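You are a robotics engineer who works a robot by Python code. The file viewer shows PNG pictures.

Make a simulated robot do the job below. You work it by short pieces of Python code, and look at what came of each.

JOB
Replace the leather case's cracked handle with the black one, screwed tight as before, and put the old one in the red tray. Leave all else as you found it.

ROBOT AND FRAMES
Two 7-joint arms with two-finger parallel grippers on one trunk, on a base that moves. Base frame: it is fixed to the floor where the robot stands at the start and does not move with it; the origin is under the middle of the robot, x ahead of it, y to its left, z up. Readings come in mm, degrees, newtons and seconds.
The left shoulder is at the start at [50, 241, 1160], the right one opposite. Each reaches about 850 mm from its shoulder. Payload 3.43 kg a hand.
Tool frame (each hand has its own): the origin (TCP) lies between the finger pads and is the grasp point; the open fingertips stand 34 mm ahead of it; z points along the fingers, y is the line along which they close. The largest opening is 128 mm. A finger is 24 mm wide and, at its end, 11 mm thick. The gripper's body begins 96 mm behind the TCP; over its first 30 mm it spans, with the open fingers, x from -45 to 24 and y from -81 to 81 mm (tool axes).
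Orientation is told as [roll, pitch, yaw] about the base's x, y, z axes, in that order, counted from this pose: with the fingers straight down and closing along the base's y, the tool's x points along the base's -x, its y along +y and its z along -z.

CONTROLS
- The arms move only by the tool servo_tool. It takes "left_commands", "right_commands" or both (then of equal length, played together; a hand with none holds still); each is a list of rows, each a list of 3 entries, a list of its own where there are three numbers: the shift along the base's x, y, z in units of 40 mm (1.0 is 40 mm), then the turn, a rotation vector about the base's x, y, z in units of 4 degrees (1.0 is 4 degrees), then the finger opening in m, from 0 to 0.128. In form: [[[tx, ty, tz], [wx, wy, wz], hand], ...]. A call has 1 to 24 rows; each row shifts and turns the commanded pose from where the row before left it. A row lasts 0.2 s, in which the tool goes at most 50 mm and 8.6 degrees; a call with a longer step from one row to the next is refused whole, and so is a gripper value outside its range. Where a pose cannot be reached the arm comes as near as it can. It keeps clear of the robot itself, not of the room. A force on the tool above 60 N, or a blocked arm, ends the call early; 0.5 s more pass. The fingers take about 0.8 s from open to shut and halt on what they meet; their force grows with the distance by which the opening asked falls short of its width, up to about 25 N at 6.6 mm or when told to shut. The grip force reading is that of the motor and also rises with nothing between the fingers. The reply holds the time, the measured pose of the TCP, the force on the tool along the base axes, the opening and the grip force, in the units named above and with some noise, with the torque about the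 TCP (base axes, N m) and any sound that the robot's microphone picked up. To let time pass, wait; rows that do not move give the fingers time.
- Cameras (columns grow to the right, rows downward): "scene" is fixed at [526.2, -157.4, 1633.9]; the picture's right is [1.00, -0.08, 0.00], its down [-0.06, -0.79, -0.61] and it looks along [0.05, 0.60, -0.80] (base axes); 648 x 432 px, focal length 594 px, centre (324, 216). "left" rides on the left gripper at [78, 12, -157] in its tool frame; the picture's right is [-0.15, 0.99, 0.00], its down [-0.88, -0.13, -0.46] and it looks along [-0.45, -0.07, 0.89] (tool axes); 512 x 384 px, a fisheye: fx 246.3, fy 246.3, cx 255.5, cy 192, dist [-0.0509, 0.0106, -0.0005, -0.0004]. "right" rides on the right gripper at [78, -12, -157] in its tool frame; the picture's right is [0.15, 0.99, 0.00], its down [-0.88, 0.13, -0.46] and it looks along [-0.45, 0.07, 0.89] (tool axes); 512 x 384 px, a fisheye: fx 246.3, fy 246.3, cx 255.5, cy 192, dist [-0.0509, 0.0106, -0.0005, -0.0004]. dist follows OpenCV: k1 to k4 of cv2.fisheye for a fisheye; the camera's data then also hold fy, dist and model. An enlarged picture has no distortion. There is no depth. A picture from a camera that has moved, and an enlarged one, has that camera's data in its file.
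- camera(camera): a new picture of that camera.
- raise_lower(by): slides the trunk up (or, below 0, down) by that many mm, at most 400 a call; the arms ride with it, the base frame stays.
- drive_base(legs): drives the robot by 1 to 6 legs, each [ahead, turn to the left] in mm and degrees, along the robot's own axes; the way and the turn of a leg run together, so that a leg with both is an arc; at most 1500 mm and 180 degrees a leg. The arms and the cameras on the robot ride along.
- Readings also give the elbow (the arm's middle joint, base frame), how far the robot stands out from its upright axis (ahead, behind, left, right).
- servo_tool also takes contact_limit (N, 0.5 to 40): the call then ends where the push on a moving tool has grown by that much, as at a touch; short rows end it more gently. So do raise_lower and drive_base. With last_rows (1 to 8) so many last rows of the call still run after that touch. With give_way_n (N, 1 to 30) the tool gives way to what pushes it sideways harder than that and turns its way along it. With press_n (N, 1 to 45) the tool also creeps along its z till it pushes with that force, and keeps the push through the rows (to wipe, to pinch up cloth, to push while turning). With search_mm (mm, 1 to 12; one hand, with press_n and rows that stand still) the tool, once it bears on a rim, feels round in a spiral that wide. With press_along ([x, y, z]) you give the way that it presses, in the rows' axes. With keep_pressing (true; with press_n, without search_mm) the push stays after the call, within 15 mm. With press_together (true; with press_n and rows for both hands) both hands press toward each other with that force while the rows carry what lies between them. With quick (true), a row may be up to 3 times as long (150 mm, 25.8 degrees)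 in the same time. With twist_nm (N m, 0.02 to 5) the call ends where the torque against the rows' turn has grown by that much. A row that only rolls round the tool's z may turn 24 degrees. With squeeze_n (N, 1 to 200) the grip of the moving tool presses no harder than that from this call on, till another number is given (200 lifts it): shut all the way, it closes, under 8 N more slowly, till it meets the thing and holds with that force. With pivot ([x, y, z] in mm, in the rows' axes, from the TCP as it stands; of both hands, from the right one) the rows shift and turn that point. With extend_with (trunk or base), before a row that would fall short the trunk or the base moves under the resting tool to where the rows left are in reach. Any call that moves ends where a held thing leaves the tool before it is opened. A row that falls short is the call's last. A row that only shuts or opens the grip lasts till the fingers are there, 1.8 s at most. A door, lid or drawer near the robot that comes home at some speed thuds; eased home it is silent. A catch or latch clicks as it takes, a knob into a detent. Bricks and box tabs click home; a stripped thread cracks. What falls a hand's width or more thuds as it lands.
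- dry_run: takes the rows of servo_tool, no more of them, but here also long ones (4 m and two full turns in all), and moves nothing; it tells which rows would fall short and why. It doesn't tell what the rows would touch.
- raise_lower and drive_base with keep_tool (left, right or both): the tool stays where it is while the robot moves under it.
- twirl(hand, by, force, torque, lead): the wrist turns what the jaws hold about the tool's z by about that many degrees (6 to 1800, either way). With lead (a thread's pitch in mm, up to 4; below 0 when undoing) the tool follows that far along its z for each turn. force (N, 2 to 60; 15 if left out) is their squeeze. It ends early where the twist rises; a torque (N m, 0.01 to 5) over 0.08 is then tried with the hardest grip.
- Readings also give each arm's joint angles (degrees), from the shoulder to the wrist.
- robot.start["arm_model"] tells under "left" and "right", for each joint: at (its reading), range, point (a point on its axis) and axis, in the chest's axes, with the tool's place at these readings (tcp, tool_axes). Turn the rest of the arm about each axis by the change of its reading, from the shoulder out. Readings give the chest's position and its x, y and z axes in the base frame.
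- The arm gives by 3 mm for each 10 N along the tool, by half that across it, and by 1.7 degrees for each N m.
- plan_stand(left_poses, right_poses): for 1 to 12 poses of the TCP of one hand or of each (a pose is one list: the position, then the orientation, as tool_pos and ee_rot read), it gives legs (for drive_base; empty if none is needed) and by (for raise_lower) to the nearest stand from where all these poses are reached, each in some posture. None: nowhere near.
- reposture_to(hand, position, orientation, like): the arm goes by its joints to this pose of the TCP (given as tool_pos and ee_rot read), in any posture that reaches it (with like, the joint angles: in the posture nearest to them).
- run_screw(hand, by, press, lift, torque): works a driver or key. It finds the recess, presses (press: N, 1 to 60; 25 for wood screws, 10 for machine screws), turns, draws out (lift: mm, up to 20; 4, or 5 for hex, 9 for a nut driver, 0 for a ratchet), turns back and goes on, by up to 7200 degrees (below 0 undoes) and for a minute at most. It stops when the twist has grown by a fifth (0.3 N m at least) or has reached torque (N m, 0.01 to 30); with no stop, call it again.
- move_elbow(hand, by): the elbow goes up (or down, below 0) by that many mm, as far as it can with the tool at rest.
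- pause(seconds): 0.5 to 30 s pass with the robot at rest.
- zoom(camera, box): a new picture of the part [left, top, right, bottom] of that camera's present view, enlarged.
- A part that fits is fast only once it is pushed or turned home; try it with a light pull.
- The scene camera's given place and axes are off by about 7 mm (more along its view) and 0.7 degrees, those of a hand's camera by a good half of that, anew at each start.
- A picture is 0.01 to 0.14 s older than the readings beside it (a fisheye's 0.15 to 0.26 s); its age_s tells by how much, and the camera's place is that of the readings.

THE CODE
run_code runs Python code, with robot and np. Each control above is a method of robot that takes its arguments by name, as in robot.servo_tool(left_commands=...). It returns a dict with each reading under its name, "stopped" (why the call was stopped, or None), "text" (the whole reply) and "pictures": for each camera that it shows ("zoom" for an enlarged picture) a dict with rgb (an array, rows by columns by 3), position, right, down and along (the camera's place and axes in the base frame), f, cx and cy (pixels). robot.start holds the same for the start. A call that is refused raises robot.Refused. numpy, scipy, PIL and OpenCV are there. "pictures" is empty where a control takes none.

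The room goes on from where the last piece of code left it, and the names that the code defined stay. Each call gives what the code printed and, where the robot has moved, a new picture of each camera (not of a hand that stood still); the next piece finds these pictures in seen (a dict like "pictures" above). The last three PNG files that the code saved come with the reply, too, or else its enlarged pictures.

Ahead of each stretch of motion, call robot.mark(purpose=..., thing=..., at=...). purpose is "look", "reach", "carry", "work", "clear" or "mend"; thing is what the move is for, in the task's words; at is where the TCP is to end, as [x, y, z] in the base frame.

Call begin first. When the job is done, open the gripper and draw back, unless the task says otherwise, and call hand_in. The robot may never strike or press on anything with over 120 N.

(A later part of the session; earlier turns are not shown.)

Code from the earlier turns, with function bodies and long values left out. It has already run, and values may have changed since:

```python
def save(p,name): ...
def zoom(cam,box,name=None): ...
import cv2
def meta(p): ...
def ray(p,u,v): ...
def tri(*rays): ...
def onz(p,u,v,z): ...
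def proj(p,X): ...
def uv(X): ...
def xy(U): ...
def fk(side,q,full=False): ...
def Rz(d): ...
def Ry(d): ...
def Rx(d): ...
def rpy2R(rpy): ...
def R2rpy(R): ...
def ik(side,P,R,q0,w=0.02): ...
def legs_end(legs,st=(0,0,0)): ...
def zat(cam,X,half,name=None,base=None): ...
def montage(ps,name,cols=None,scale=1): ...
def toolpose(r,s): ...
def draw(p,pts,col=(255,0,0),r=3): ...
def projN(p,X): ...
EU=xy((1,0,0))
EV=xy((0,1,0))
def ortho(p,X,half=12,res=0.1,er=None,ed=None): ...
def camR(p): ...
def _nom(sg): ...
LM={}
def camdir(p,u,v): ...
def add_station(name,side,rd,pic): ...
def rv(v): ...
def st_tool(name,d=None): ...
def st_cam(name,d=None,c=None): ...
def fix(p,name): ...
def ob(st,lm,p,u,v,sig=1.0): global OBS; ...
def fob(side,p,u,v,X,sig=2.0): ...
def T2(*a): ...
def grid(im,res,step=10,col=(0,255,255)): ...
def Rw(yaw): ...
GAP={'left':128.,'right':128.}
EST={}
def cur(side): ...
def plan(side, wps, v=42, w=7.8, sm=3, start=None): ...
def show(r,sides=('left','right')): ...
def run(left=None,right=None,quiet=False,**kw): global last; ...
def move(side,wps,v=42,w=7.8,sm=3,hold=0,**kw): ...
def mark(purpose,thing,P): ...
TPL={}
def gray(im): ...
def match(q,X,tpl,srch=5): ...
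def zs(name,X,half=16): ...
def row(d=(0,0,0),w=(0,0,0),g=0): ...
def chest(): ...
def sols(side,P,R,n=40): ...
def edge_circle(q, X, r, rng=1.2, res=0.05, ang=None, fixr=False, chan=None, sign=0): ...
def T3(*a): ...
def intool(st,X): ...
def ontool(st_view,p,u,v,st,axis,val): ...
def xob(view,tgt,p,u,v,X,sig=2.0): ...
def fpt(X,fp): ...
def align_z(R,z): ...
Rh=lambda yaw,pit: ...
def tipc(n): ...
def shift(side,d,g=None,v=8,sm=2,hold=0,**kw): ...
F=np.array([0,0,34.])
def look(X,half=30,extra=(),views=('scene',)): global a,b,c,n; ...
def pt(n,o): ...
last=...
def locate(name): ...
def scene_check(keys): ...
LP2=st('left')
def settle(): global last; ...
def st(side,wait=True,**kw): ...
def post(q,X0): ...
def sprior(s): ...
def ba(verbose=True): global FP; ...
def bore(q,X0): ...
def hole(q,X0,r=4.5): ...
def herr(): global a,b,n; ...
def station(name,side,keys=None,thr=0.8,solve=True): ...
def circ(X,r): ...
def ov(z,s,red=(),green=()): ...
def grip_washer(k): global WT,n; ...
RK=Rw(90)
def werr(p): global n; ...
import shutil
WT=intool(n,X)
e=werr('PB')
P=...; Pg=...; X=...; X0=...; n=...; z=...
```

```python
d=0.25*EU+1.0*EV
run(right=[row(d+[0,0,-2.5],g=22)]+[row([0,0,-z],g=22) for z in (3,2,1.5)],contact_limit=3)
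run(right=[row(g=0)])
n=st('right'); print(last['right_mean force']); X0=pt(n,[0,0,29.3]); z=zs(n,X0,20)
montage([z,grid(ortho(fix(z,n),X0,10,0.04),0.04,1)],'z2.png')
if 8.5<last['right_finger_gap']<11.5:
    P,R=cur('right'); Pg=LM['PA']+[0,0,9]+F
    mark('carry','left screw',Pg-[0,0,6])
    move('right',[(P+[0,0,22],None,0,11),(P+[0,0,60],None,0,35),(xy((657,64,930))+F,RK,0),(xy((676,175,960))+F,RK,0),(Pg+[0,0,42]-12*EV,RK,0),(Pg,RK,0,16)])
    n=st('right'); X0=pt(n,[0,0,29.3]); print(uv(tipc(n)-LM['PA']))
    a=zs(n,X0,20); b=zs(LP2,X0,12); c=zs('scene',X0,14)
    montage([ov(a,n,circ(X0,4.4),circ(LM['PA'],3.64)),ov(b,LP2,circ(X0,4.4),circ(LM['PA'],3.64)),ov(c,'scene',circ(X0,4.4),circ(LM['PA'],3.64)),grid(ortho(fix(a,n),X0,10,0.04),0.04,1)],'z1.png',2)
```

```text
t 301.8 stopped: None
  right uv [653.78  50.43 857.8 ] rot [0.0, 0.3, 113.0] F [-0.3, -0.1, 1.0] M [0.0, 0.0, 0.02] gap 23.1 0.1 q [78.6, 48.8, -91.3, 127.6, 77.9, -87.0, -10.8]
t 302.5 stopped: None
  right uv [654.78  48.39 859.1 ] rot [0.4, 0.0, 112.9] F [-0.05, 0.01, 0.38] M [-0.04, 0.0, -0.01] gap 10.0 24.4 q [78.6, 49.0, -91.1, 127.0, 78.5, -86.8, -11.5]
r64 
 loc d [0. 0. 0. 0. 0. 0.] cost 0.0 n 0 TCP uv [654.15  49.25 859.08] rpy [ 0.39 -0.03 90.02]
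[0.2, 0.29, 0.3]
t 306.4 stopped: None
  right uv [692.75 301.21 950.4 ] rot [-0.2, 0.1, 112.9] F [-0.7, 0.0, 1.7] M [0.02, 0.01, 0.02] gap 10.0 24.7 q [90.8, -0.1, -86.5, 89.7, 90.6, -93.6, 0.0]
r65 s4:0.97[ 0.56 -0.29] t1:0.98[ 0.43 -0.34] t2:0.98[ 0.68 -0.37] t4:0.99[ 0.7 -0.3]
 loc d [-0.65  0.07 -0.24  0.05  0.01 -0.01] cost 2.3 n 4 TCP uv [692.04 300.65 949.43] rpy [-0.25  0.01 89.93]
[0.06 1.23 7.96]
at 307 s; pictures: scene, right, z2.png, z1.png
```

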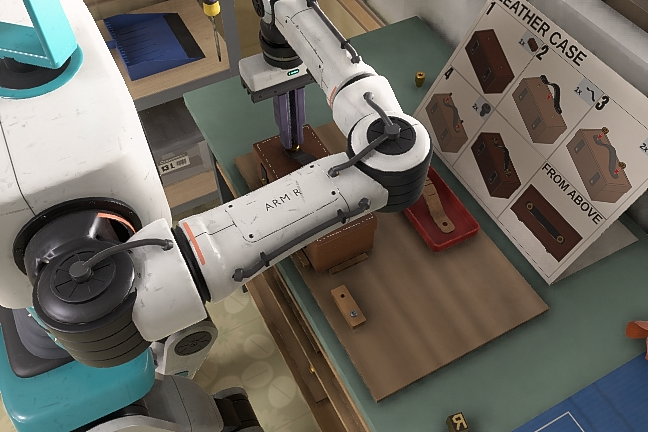

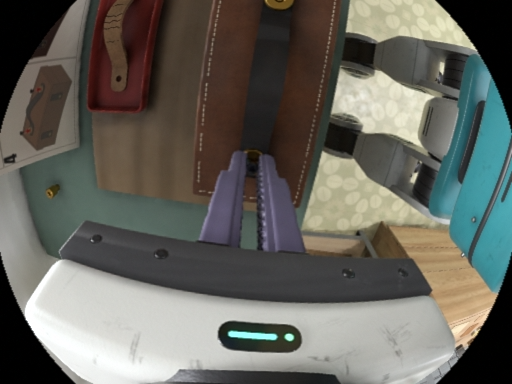

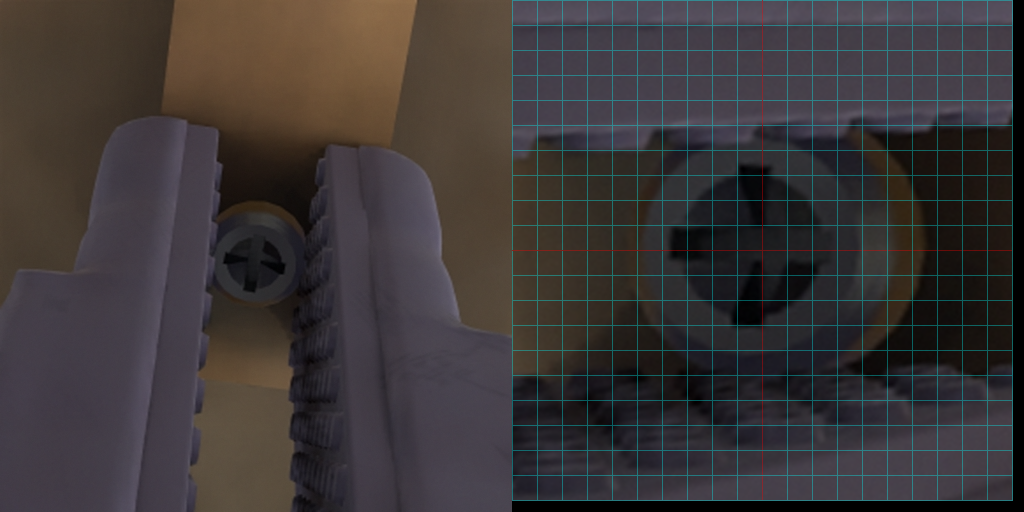

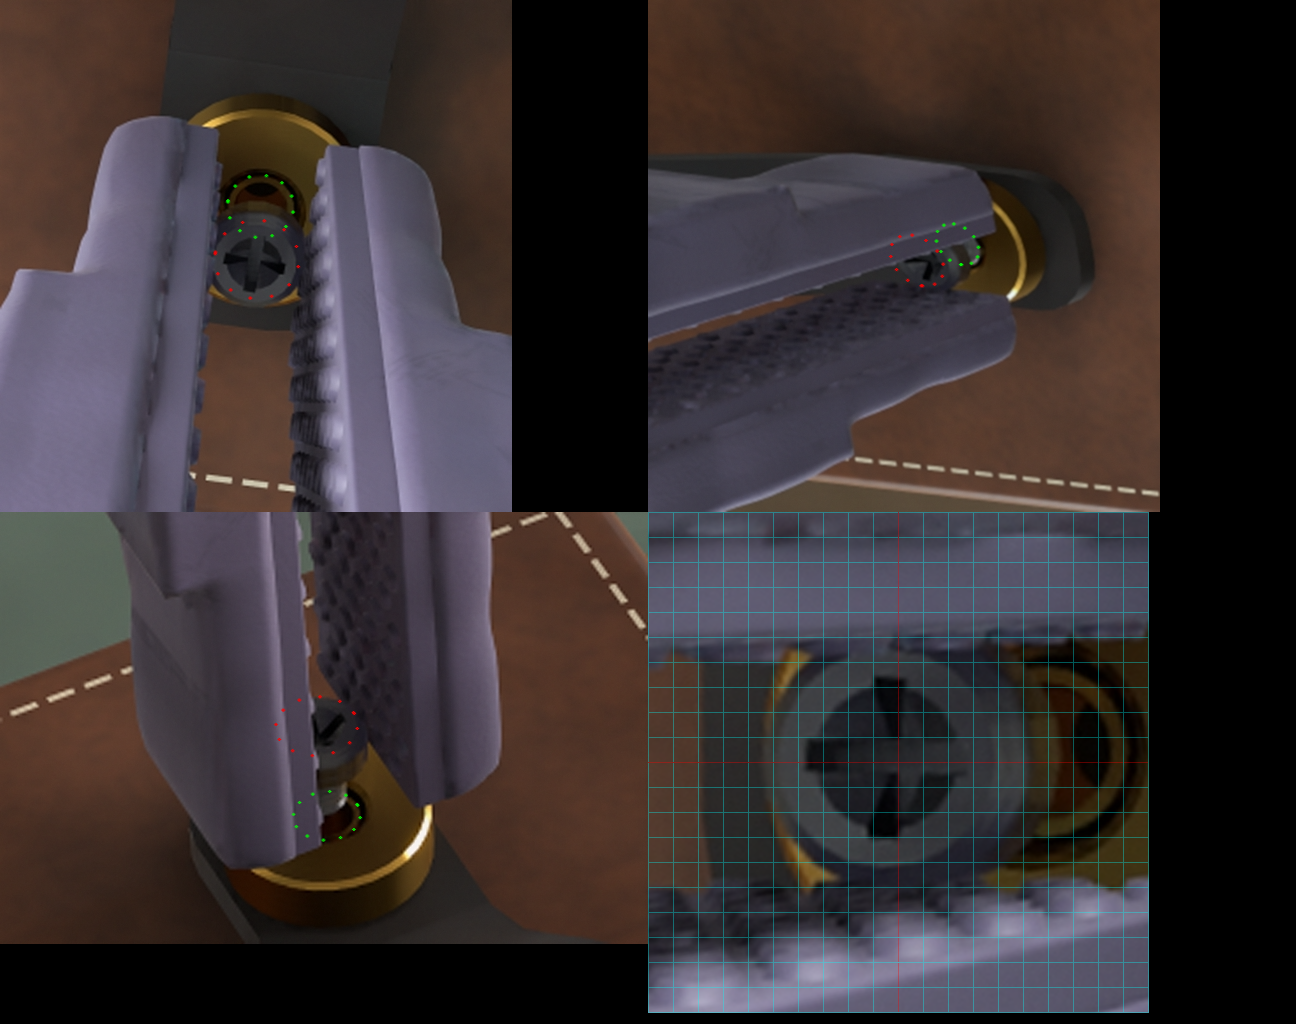

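```python
SO=np.array([-0.42,-0.15,34.])
def serr(p):
    global n,a,b,c
    n=st('right'); X0=pt(n,SO-[0,0,4.7]); e=pt(n,SO)-LM[p]; print('screw-post',uv(e),last['right_mean force'])
    a=zs(n,X0,20); b=zs(LP2,X0,12); c=zs('scene',X0,14)
    montage([ov(a,n,circ(X0,4.4),circ(LM[p],3.64)),ov(b,LP2,circ(X0,4.4),circ(LM[p],3.64)),ov(c,'scene',circ(X0,4.4),circ(LM[p],3.64))],'z1.png',2)
    return e
e=pt(n,SO)-LM['PA']
run(right=[row([-e[0],-e[1],-0.8])])
e=serr('PA')
if np.linalg.norm(e[:2])<0.7:
    run(right=[row([-0.7*e[0],-0.7*e[1],-1])]+[row([0,0,-(e[2]-1-2.6)/3])]*3,contact_limit=3)
    e=serr('PA')
```

```text
t 307.5 stopped: None
  right uv [691.8  298.14 947.9 ] rot [-0.1, 0.2, 112.7] F [-0.1, -0.2, 0.2] M [0.0, 0.02, -0.04] gap 10.0 24.7 q [90.7, 0.2, -86.6, 89.9, 90.6, -93.6, 0.0]
r66 s4:0.96[-1.24 -0.05] t1:0.98[-1.12  0.35] t2:0.98[-1.18  0.29] t4:0.98[-1.14  0.28]
 loc d [ 1.14  0.12  0.44  0.05 -0.01  0.01] cost 3.6 n 4 TCP uv [692.65 299.01 948.28] rpy [-0.15  0.08 89.9 ]
screw-post [ 0.75 -0.03  6.82] [-0.08, -0.13, -0.39]
at 308 s; pictures: scene, z1.png
```

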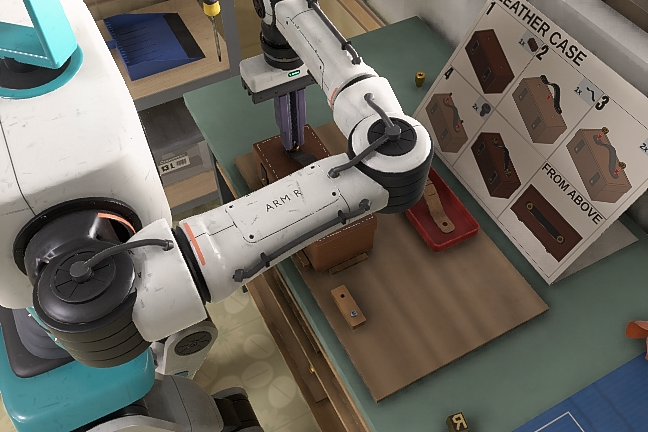

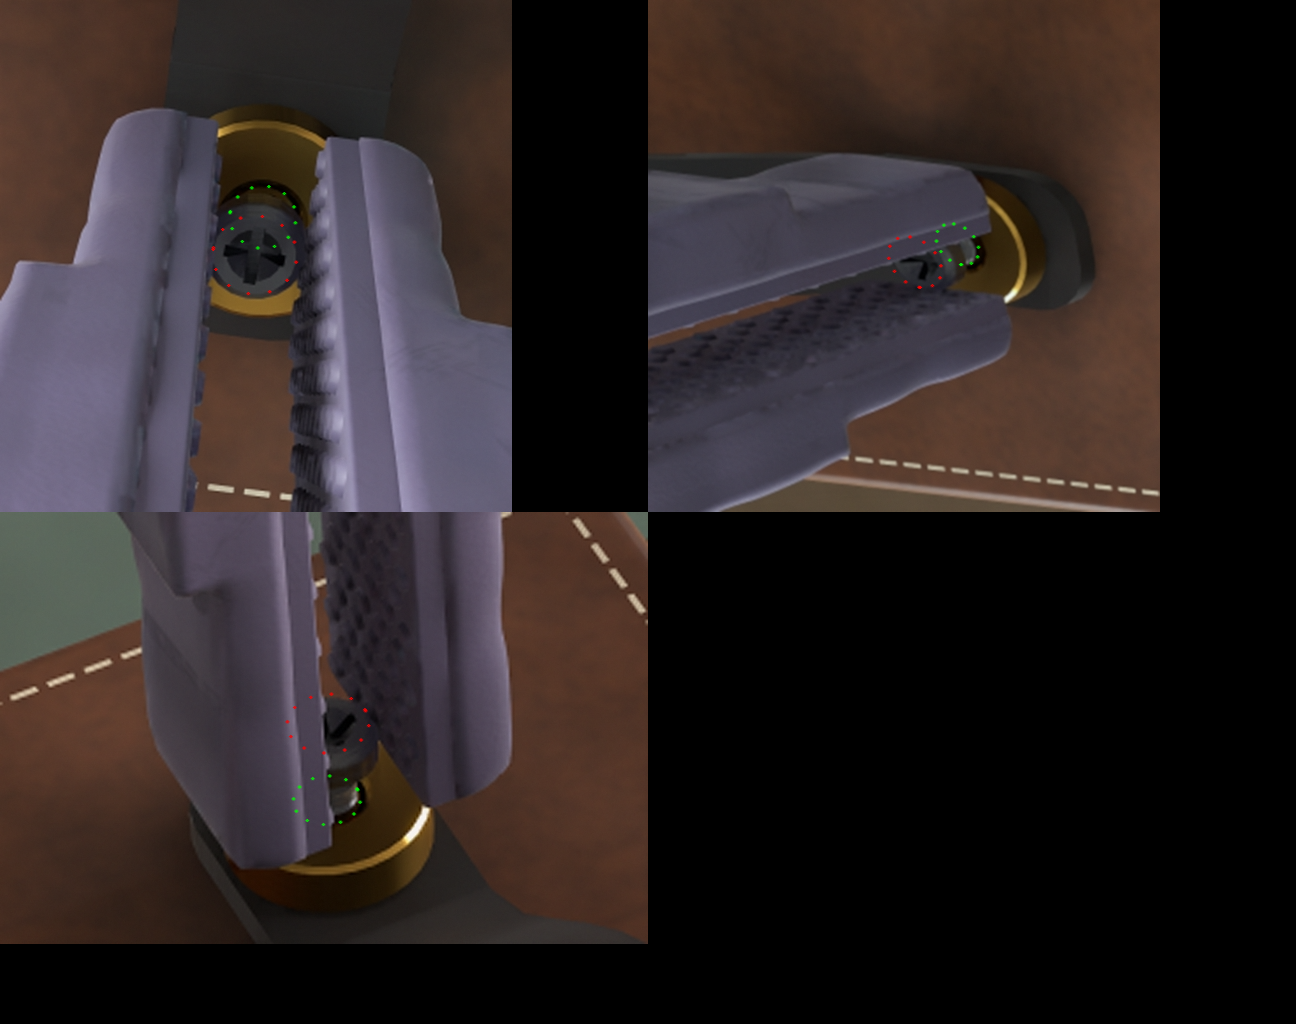

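```python
run(right=[row([-0.85*e[0],-0.85*e[1],-0.3])]+[row([0,0,-(e[2]-0.3-2.4)/3])]*3,contact_limit=3)
e=serr('PA')
```

```text
t 309.3 stopped: stopped in row 4 (right hand): the force on the tool changed by as much as was asked; the commanded pose now lies on the row's line, as far along as the tool got
  right uv [692.07 298.79 945.3 ] rot [-0.3, -0.1, 112.9] F [0.1, 2.4, -0.3] M [0.07, -0.08, -0.01] gap 10.0 24.5 q [90.4, 0.4, -86.8, 90.6, 90.1, -93.2, 0.3]
r67 s4:0.97[-1.12  0.63] t1:0.98[-1.12  0.32] t2:0.98[-0.78  0.5 ] t4:0.99[-0.81  0.57]
 loc d [ 1.14 -0.02 -0.39  0.05  0.   -0.1 ] cost 5.0 n 4 TCP uv [691.88 298.72 945.22] rpy [-0.26 -0.1  89.79]
screw-post [ 0.06 -0.22  3.76] [1.48, 2.66, 0.28]
at 310 s; pictures: scene, right, z1.png
```

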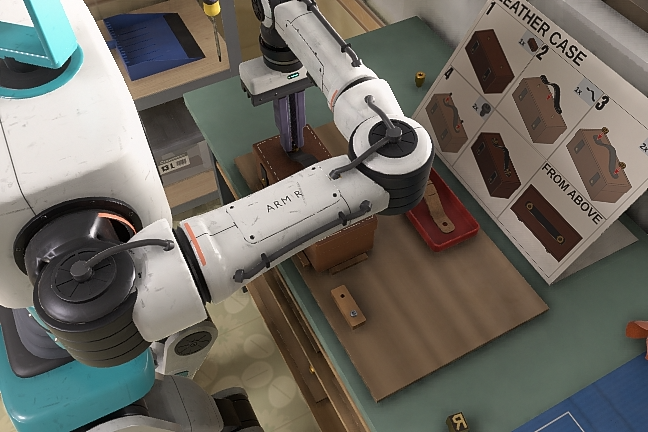

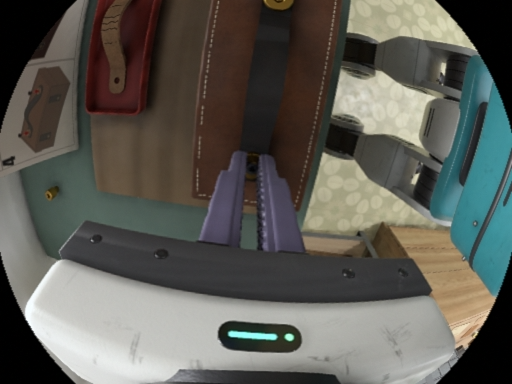

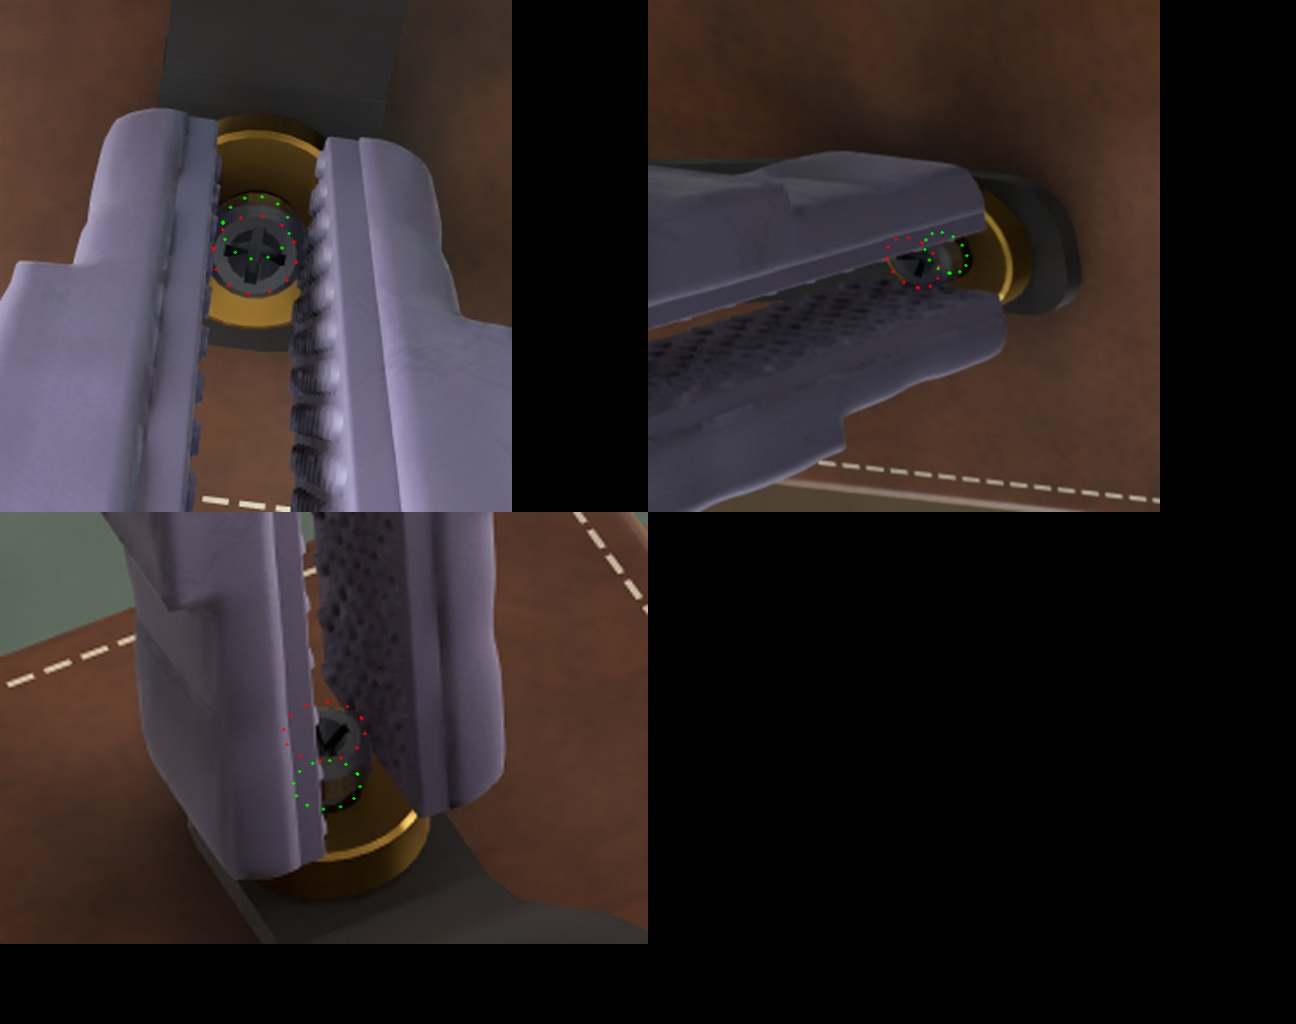

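```python
mark('work','left screw',cur('right')[0]-[0,0,2])
last=robot.twirl(hand='right',by=720,force=25,lead=1.0); EST.pop('right',None); show(last,['right']); print(last['text'].split('chest axes')[1])
GAP['right']=last['right_finger_gap']
def headview(p,hs=(1.5,)):
    global n,a,b,c
    n=st('right'); print('tips',uv(tipc(n)-LM[p])); X0=LM[p]+[0,0,4.8]
    a=zs(n,X0,20); b=zs(LP2,X0,12); c=zs('scene',X0,12)
    red=circ(X0+[0,0,hs[0]],4.4); gr=circ(X0+[0,0,3.5],4.4)
    montage([ov(a,n,red,gr),ov(b,LP2,red,gr),ov(c,'scene',red,gr)],'z1.png',2)
headview('PA')
```

```text
t 338.6 stopped: None
  right uv [691.04 299.97 942.2 ] rot [-0.1, -0.1, 112.0] F [-0.16, -0.05, -0.02] M [0.01, 0.0, 0.04] gap 17.5 0.1 q [77.3, -1.9, -73.8, 90.3, 76.8, -106.3, -0.6]
: [[0.9205, 0.3908, 0.0], [-0.3908, 0.9205, 0.0], [0.0, 0.0001, 1.0]]
fingers rolled: 720.0
strokes: 6
r68 s4:0.97[-1.53  0.6 ] t1:0.99[-1.33  0.4 ] t2:0.97[-1.14  0.61] t4:0.99[-1.17  0.65]
 loc d [ 1.48  0.04 -0.12  0.05  0.   -0.12] cost 6.0 n 4 TCP uv [691.99 299.53 942.73] rpy [-0.12 -0.18 89.  ]
tips [-0.07  0.22  1.27]
at 339 s; pictures: scene, right, z1.png
```

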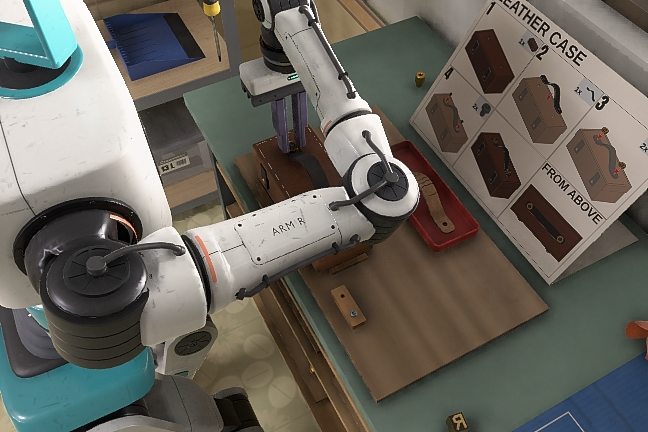

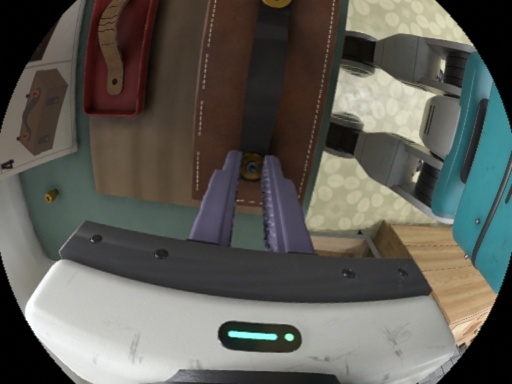

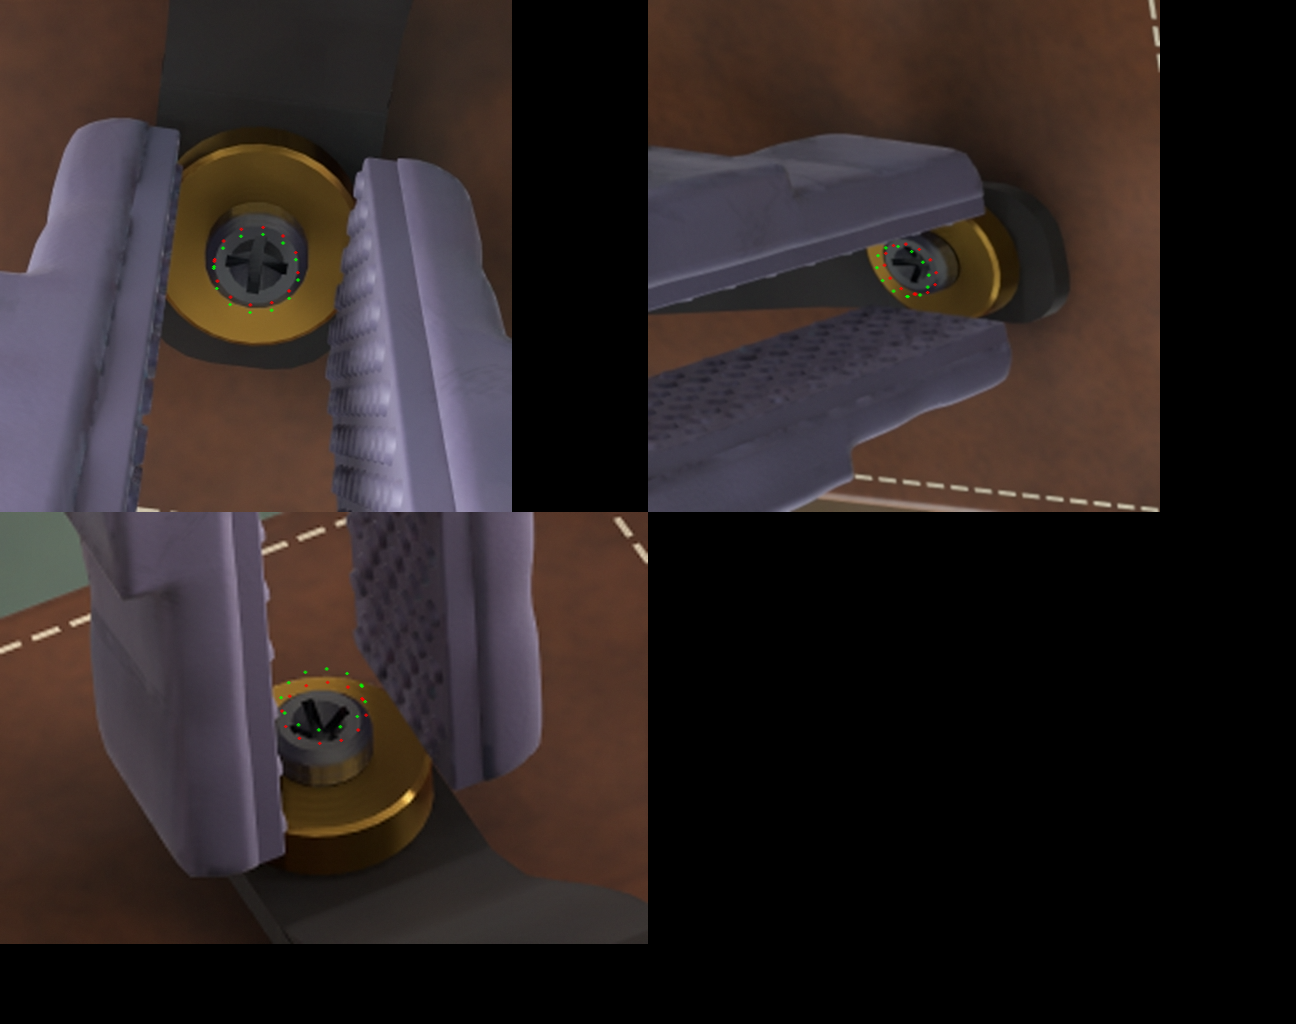

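```python
P,R=cur('right'); Pg=LM['K1']+F
mark('reach','right screw',Pg)
move('right',[(P+[0,0,14],None,22,12),(P+[0,0,46]-8*EV,None,22,25),(xy((676,170,956))+F,RK,22),(xy((657,55,915))+F,RK,22),(Pg+[0,0,42],RK,22),(Pg+[0,0,11],RK,22,20)])
n=st('right'); X0=LM['K1']+[0,0,4.6]; z=zs(n,X0,20); print(uv(tipc(n)-LM['K1']))
montage([ov(z,n,circ(X0,4.4)),grid(ortho(fix(z,n),X0,10,0.04),0.04,1)],'z1.png')
c=zs('scene',LM['PA'],10); save(c,'z2.png')
```

```text
t 342.2 stopped: None
  right uv [654.81  13.6  868.2 ] rot [0.2, 0.0, 113.1] F [-0.3, -0.4, -0.2] M [-0.01, -0.04, 0.0] gap 21.7 0.1 q [76.6, 56.7, -87.3, 129.1, 79.0, -88.0, -17.7]
r69 
 loc d [0. 0. 0. 0. 0. 0.] cost 0.0 n 0 TCP uv [654.16  13.61 868.42] rpy [ 0.08 -0.08 90.2 ]
[ 0.44  0.63 10.54]
at 343 s; pictures: scene, right, z1.png, z2.png
```

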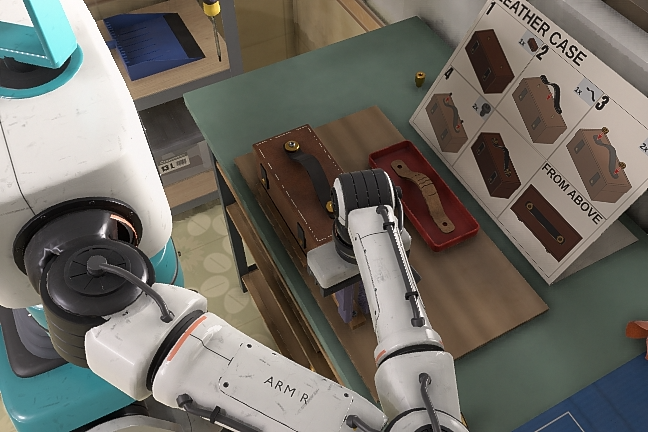

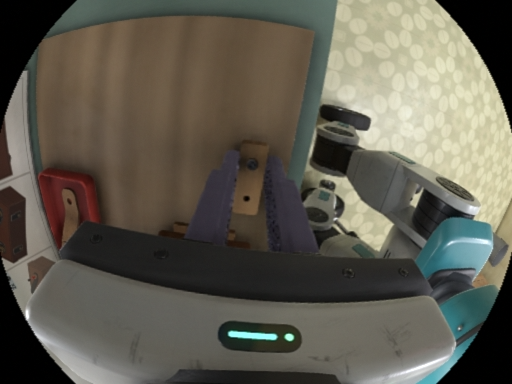

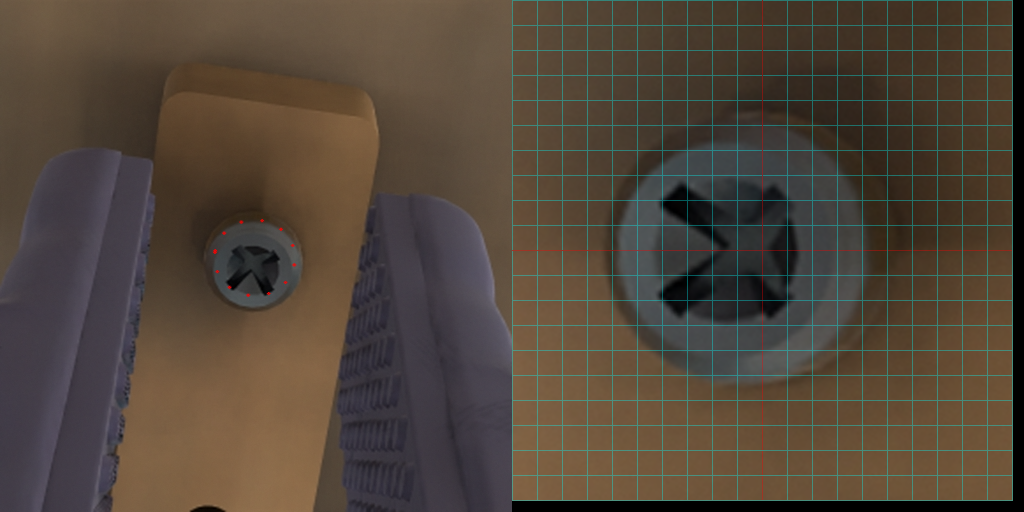

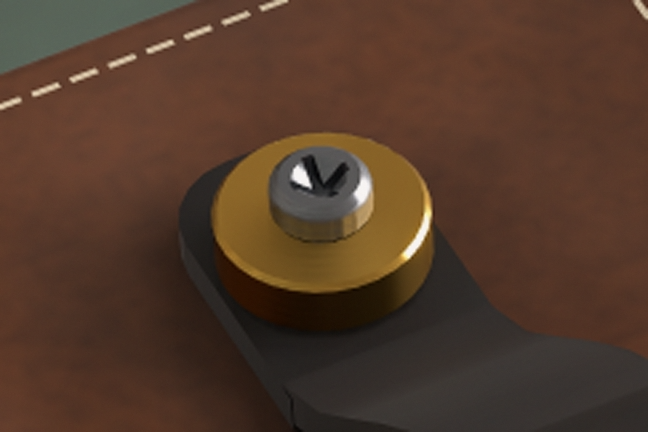

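```python
d=-0.44*EU+0.7*EV
run(right=[row(d+[0,0,-3],g=22)]+[row([0,0,-z],g=22) for z in (3.5,2.2,1.5)],contact_limit=3)
run(right=[row(g=0)])
n=st('right'); print(last['right_mean force'])
if 8.5<last['right_finger_gap']<11.5:
    P,R=cur('right'); Pg=LM['PB']+[0,0,9.5]+F
    mark('carry','right screw',Pg-[0,0,6])
    move('right',[(P+[0,0,22],None,0,11),(xy((660,60,925))+F,RK,0),(Pg+[0,0,20]-6*EV,RK,0),(Pg,RK,0,12)])
    n=st('right'); X0=pt(n,[0,0,29.3]); print(uv(tipc(n)-LM['PB']))
    a=zs(n,X0,20); b=zs(LP2,X0,12); c=zs('scene',X0,14)
    montage([ov(a,n,circ(X0,4.4),circ(LM['PB'],3.64)),ov(b,LP2,circ(X0,4.4),circ(LM['PB'],3.64)),ov(c,'scene',circ(X0,4.4),circ(LM['PB'],3.64)),grid(ortho(fix(a,n),X0,10,0.04),0.04,1)],'z1.png',2)
```

```text
t 343.8 stopped: None
  right uv [652.08  13.55 859.1 ] rot [0.1, 0.0, 113.1] F [-0.5, 0.1, 0.2] M [-0.02, 0.0, 0.01] gap 21.7 0.0 q [75.3, 56.5, -88.1, 129.0, 77.2, -87.0, -17.3]
t 344.6 stopped: None
  right uv [652.43  13.62 859.3 ] rot [0.1, 0.0, 113.1] F [0.25, 0.16, 0.4] M [0.02, -0.02, -0.01] gap 9.7 24.6 q [75.4, 56.4, -88.1, 129.0, 77.2, -87.1, -17.3]
r70 
 loc d [0. 0. 0. 0. 0. 0.] cost 0.0 n 0 TCP uv [651.49  13.43 858.83] rpy [-0.12 -0.08 90.16]
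[1.34, 0.28, 0.2]
t 347.8 stopped: None
  right uv [694.13 153.86 950.4 ] rot [0.0, -0.1, 113.0] F [0.2, 0.1, -0.3] M [-0.04, 0.02, 0.04] gap 9.7 25.1 q [86.8, 27.0, -81.9, 112.0, 89.8, -97.2, -5.2]
r71 s1:0.99[-0.34  0.32] s2:0.97[-0.4   0.54] t2:0.99[-0.47  0.72] t4:0.89[-0.47  0.77]
 loc d [ 0.57 -0.18 -0.12 -0.07  0.01 -0.08] cost 3.8 n 4 TCP uv [694.09 153.24 950.41] rpy [ 0.06 -0.08 89.99]
[ 1.18 -0.04  8.97]
at 348 s; pictures: scene, right, z1.png
```

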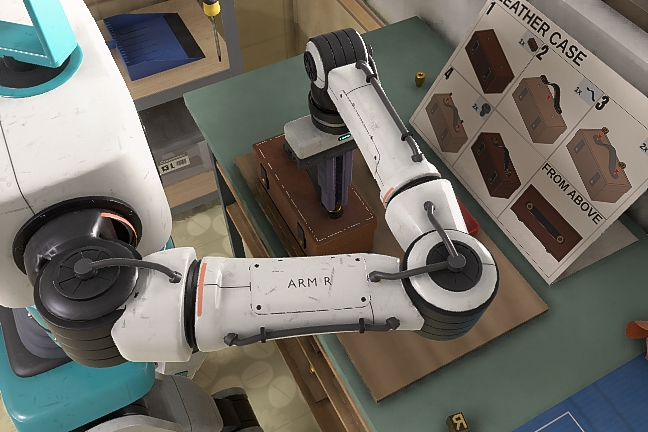

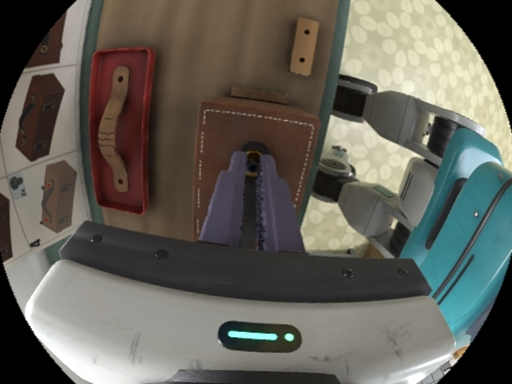

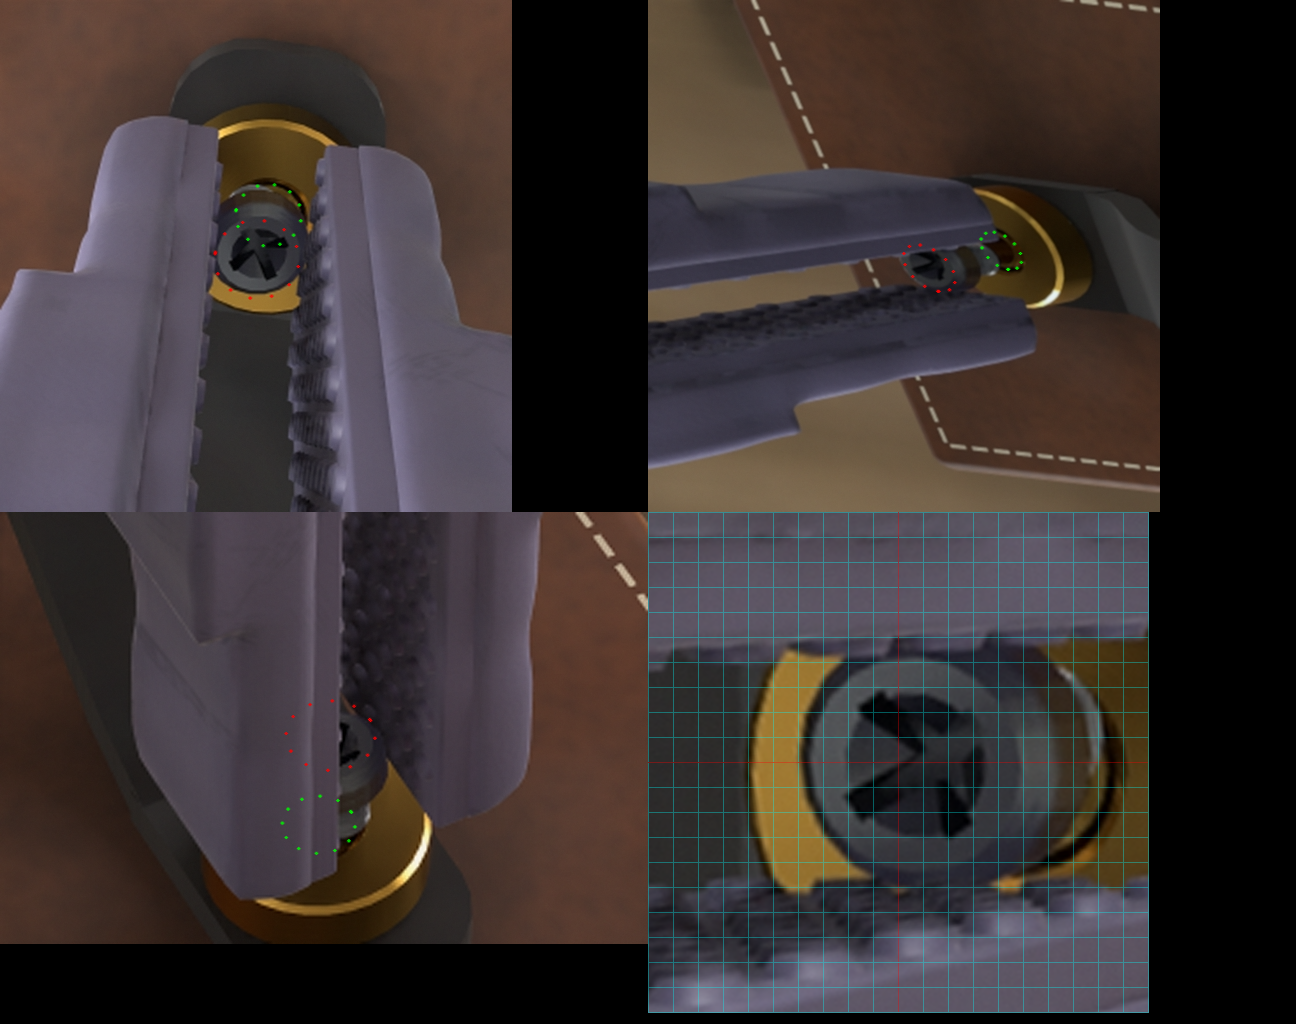

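```python
P,R=st_tool(n); o0=np.array([0.68,-0.05,29.3])
def ring(o,dz,r): return [P+R@(o+[r*np.cos(t),r*np.sin(t),dz]) for t in np.arange(0,6.28,0.35)]
a=zs(n,X0,8); b=zs(LP2,X0-[0,0,4],6); c=zs('scene',X0-[0,0,4],7)
ims=[]
for z,s in ((a,n),(b,LP2),(c,'scene')):
    q=fix(z,s); cc=proj(q,X0-[0,0,5]); sc_=q['f']/((X0-q['position'])@q['along']); h=int(12*sc_)
    x0,y0=int(cc[0])-h,int(cc[1])-h; k=500/(2*h)
    im=cv2.resize(z['rgb'][max(y0,0):y0+2*h,max(x0,0):x0+2*h],(500,500),interpolation=cv2.INTER_CUBIC); im=(255*(im/255.)**0.6).astype(np.uint8)
    q.update(rgb=im,f=q['f']*k,cx=(q['cx']-x0)*k,cy=(q['cy']-y0)*k); ims.append(im)
    q['rgb']=draw(q,ring(o0,0,4.3)+ring(o0,4.8,5.5),r=1); ims.append(draw(q,ring(o0,10.6,2.8),(0,255,0),r=1))
montage(ims[0::2]+ims[1::2],'z1.png',3)
```

```text
at 348 s; pictures: z1.png
```

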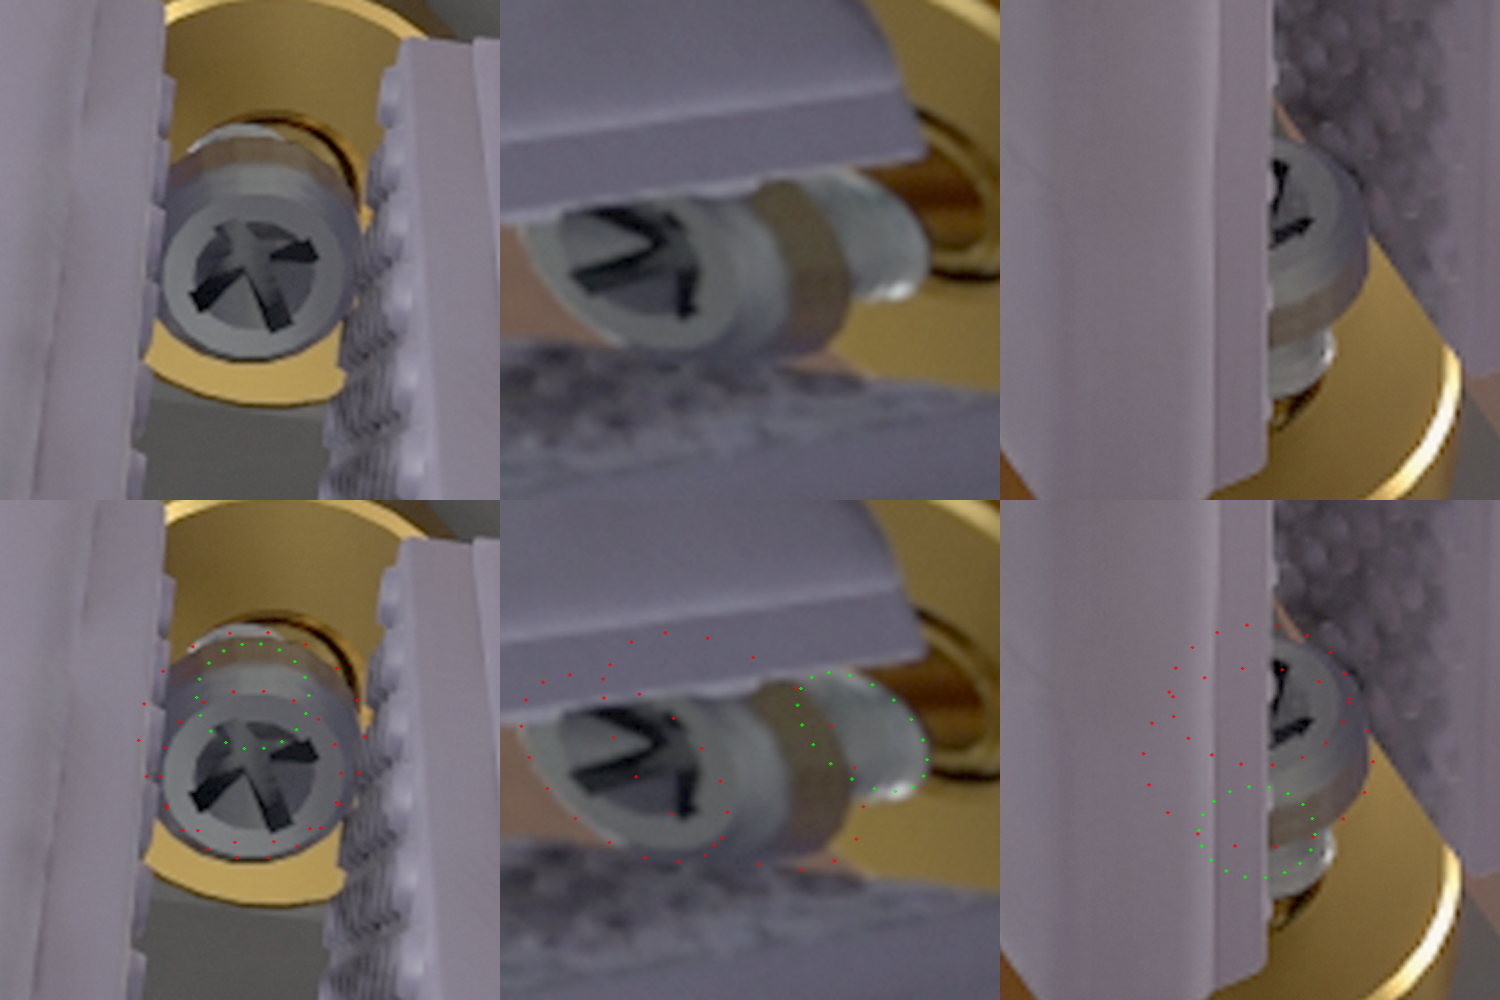

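```python
SO=np.array([1.45,-0.6,34.])
e=pt(n,SO)-LM['PB']; print(uv(e))
run(right=[row([-0.9*e[0],-0.9*e[1],-1.6])])
def close3(X0,red=(),green=()):
    ims=[]
    for s,hf in ((n,8),(LP2,6),('scene',7)):
        z=zs(s,X0,hf); q=fix(z,s); cc=proj(q,X0); sc_=q['f']/((X0-q['position'])@q['along']); h=int(13*sc_)
        x0,y0=int(cc[0])-h,int(cc[1])-h; k=500/(2*h)
        im=cv2.resize(z['rgb'][max(y0,0):y0+2*h,max(x0,0):x0+2*h],(500,500),interpolation=cv2.INTER_CUBIC); im=(255*(im/255.)**0.6).astype(np.uint8)
        q.update(rgb=im,f=q['f']*k,cx=(q['cx']-x0)*k,cy=(q['cy']-y0)*k)
        q['rgb']=draw(q,red,r=1); ims.append(draw(q,green,(0,255,0),r=1))
    montage(ims,'z1.png',3)
n=st('right'); e=pt(n,SO)-LM['PB']; print(uv(e),last['right_mean force'])
if np.linalg.norm(e[:2])<1.0:
    run(right=[row([-0.8*e[0],-0.8*e[1],-0.3])]+[row([0,0,-(e[2]-0.3-2.8)/3])]*3,contact_limit=3)
    n=st('right'); e=pt(n,SO)-LM['PB']; print(uv(e),last['right_mean force'])
close3(LM['PB']+[0,0,5])
```

```text
[ 1.79 -1.49  8.96]
t 348.7 stopped: None
  right uv [692.88 155.03 948.4 ] rot [0.0, -0.1, 113.1] F [0.1, -0.3, 0.3] M [-0.02, -0.02, 0.0] gap 9.7 25.0 q [86.6, 26.7, -82.1, 112.1, 89.6, -97.0, -4.9]
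r72 s1:0.99[-0.43  0.28] s2:0.97[-0.14  0.58] t2:0.99[-0.32  1.13] t4:0.99[-0.38  1.26]
 loc d [ 0.47 -0.1  -0.83 -0.07  0.01 -0.13] cost 5.4 n 4 TCP uv [692.5  155.14 948.45] rpy [ 0.05 -0.02 90.04]
[0.21 0.38 7.01] [-0.33, -0.1, 0.61]
t 350.8 stopped: stopped in row 4 (right hand): the force on the tool changed by as much as was asked; the commanded pose now lies on the row's line, as far along as the tool got
  right uv [692.54 154.2  943.9 ] rot [0.0, -0.1, 113.1] F [-0.2, -0.7, 0.0] M [-0.01, -0.01, -0.03] gap 9.7 25.1 q [86.3, 26.9, -82.4, 112.3, 89.2, -96.8, -4.9]
r73 s1:0.99[-0.73  0.2 ] s2:0.97[-0.8   0.36] t2:0.99[-0.83  0.45] t4:0.99[-0.85  0.49]
 loc d [ 0.86  0.08 -0.02 -0.05  0.   -0.05] cost 2.7 n 4 TCP uv [692.83 154.38 945.21] rpy [ 0.03 -0.02 90.12]
[ 0.55 -0.38  3.77] [0.43, 0.07, 0.1]
at 351 s; pictures: scene, right, z1.png
```

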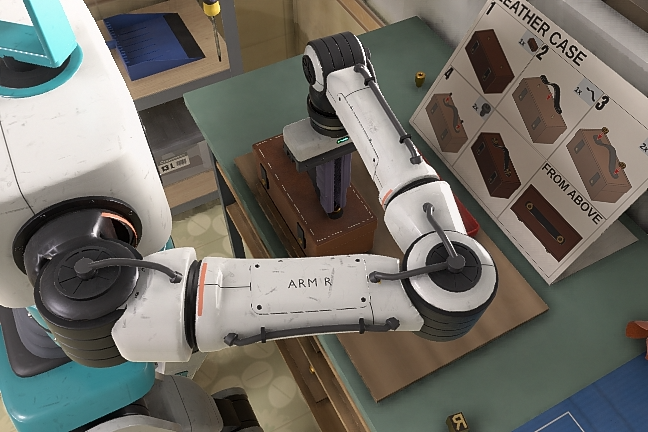

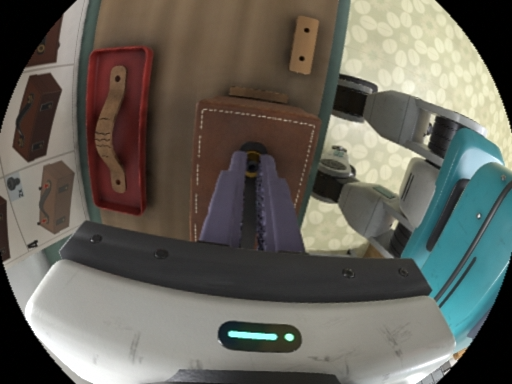

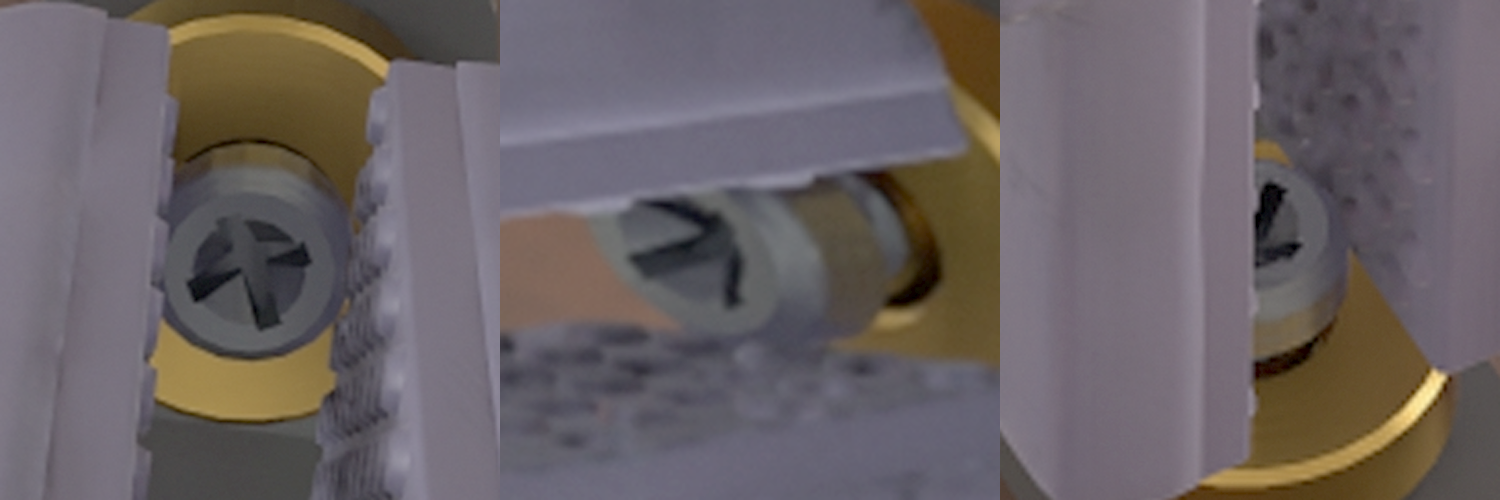

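```python
mark('work','right screw',cur('right')[0]-[0,0,2])
last=robot.twirl(hand='right',by=720,force=25,lead=1.0); EST.pop('right',None); show(last,['right']); print(last['text'].split('chest axes')[1])
GAP['right']=last['right_finger_gap']
n=st('right'); print('tips',uv(tipc(n)-LM['PB']))
close3(LM['PB']+[0,0,4],circ(LM['PB']+[0,0,5.8],4.3),circ(LM['PB']+[0,0,8.3],4.3))
```

```text
t 380.3 stopped: None
  right uv [693.25 153.04 942.4 ] rot [0.1, -0.2, 111.7] F [0.28, 0.09, 0.03] M [0.02, 0.03, -0.01] gap 17.7 0.0 q [74.9, 24.8, -70.5, 112.4, 82.0, -106.8, -4.7]
: [[0.9205, 0.3909, 0.0], [-0.3909, 0.9205, 0.0], [0.0, 0.0001, 1.0]]
fingers rolled: 720.0
strokes: 6
r74 s1:0.99[-0.74 -0.61] s2:0.97[-0.43 -0.4 ]
 loc d [ 0.35  0.8  -0.63  0.    0.01 -0.08] cost 2.5 n 2 TCP uv [692.9  153.68 942.67] rpy [ 0.13 -0.28 88.79]
tips [-0.04  0.52  1.23]
at 381 s; pictures: scene, right, z1.png
```

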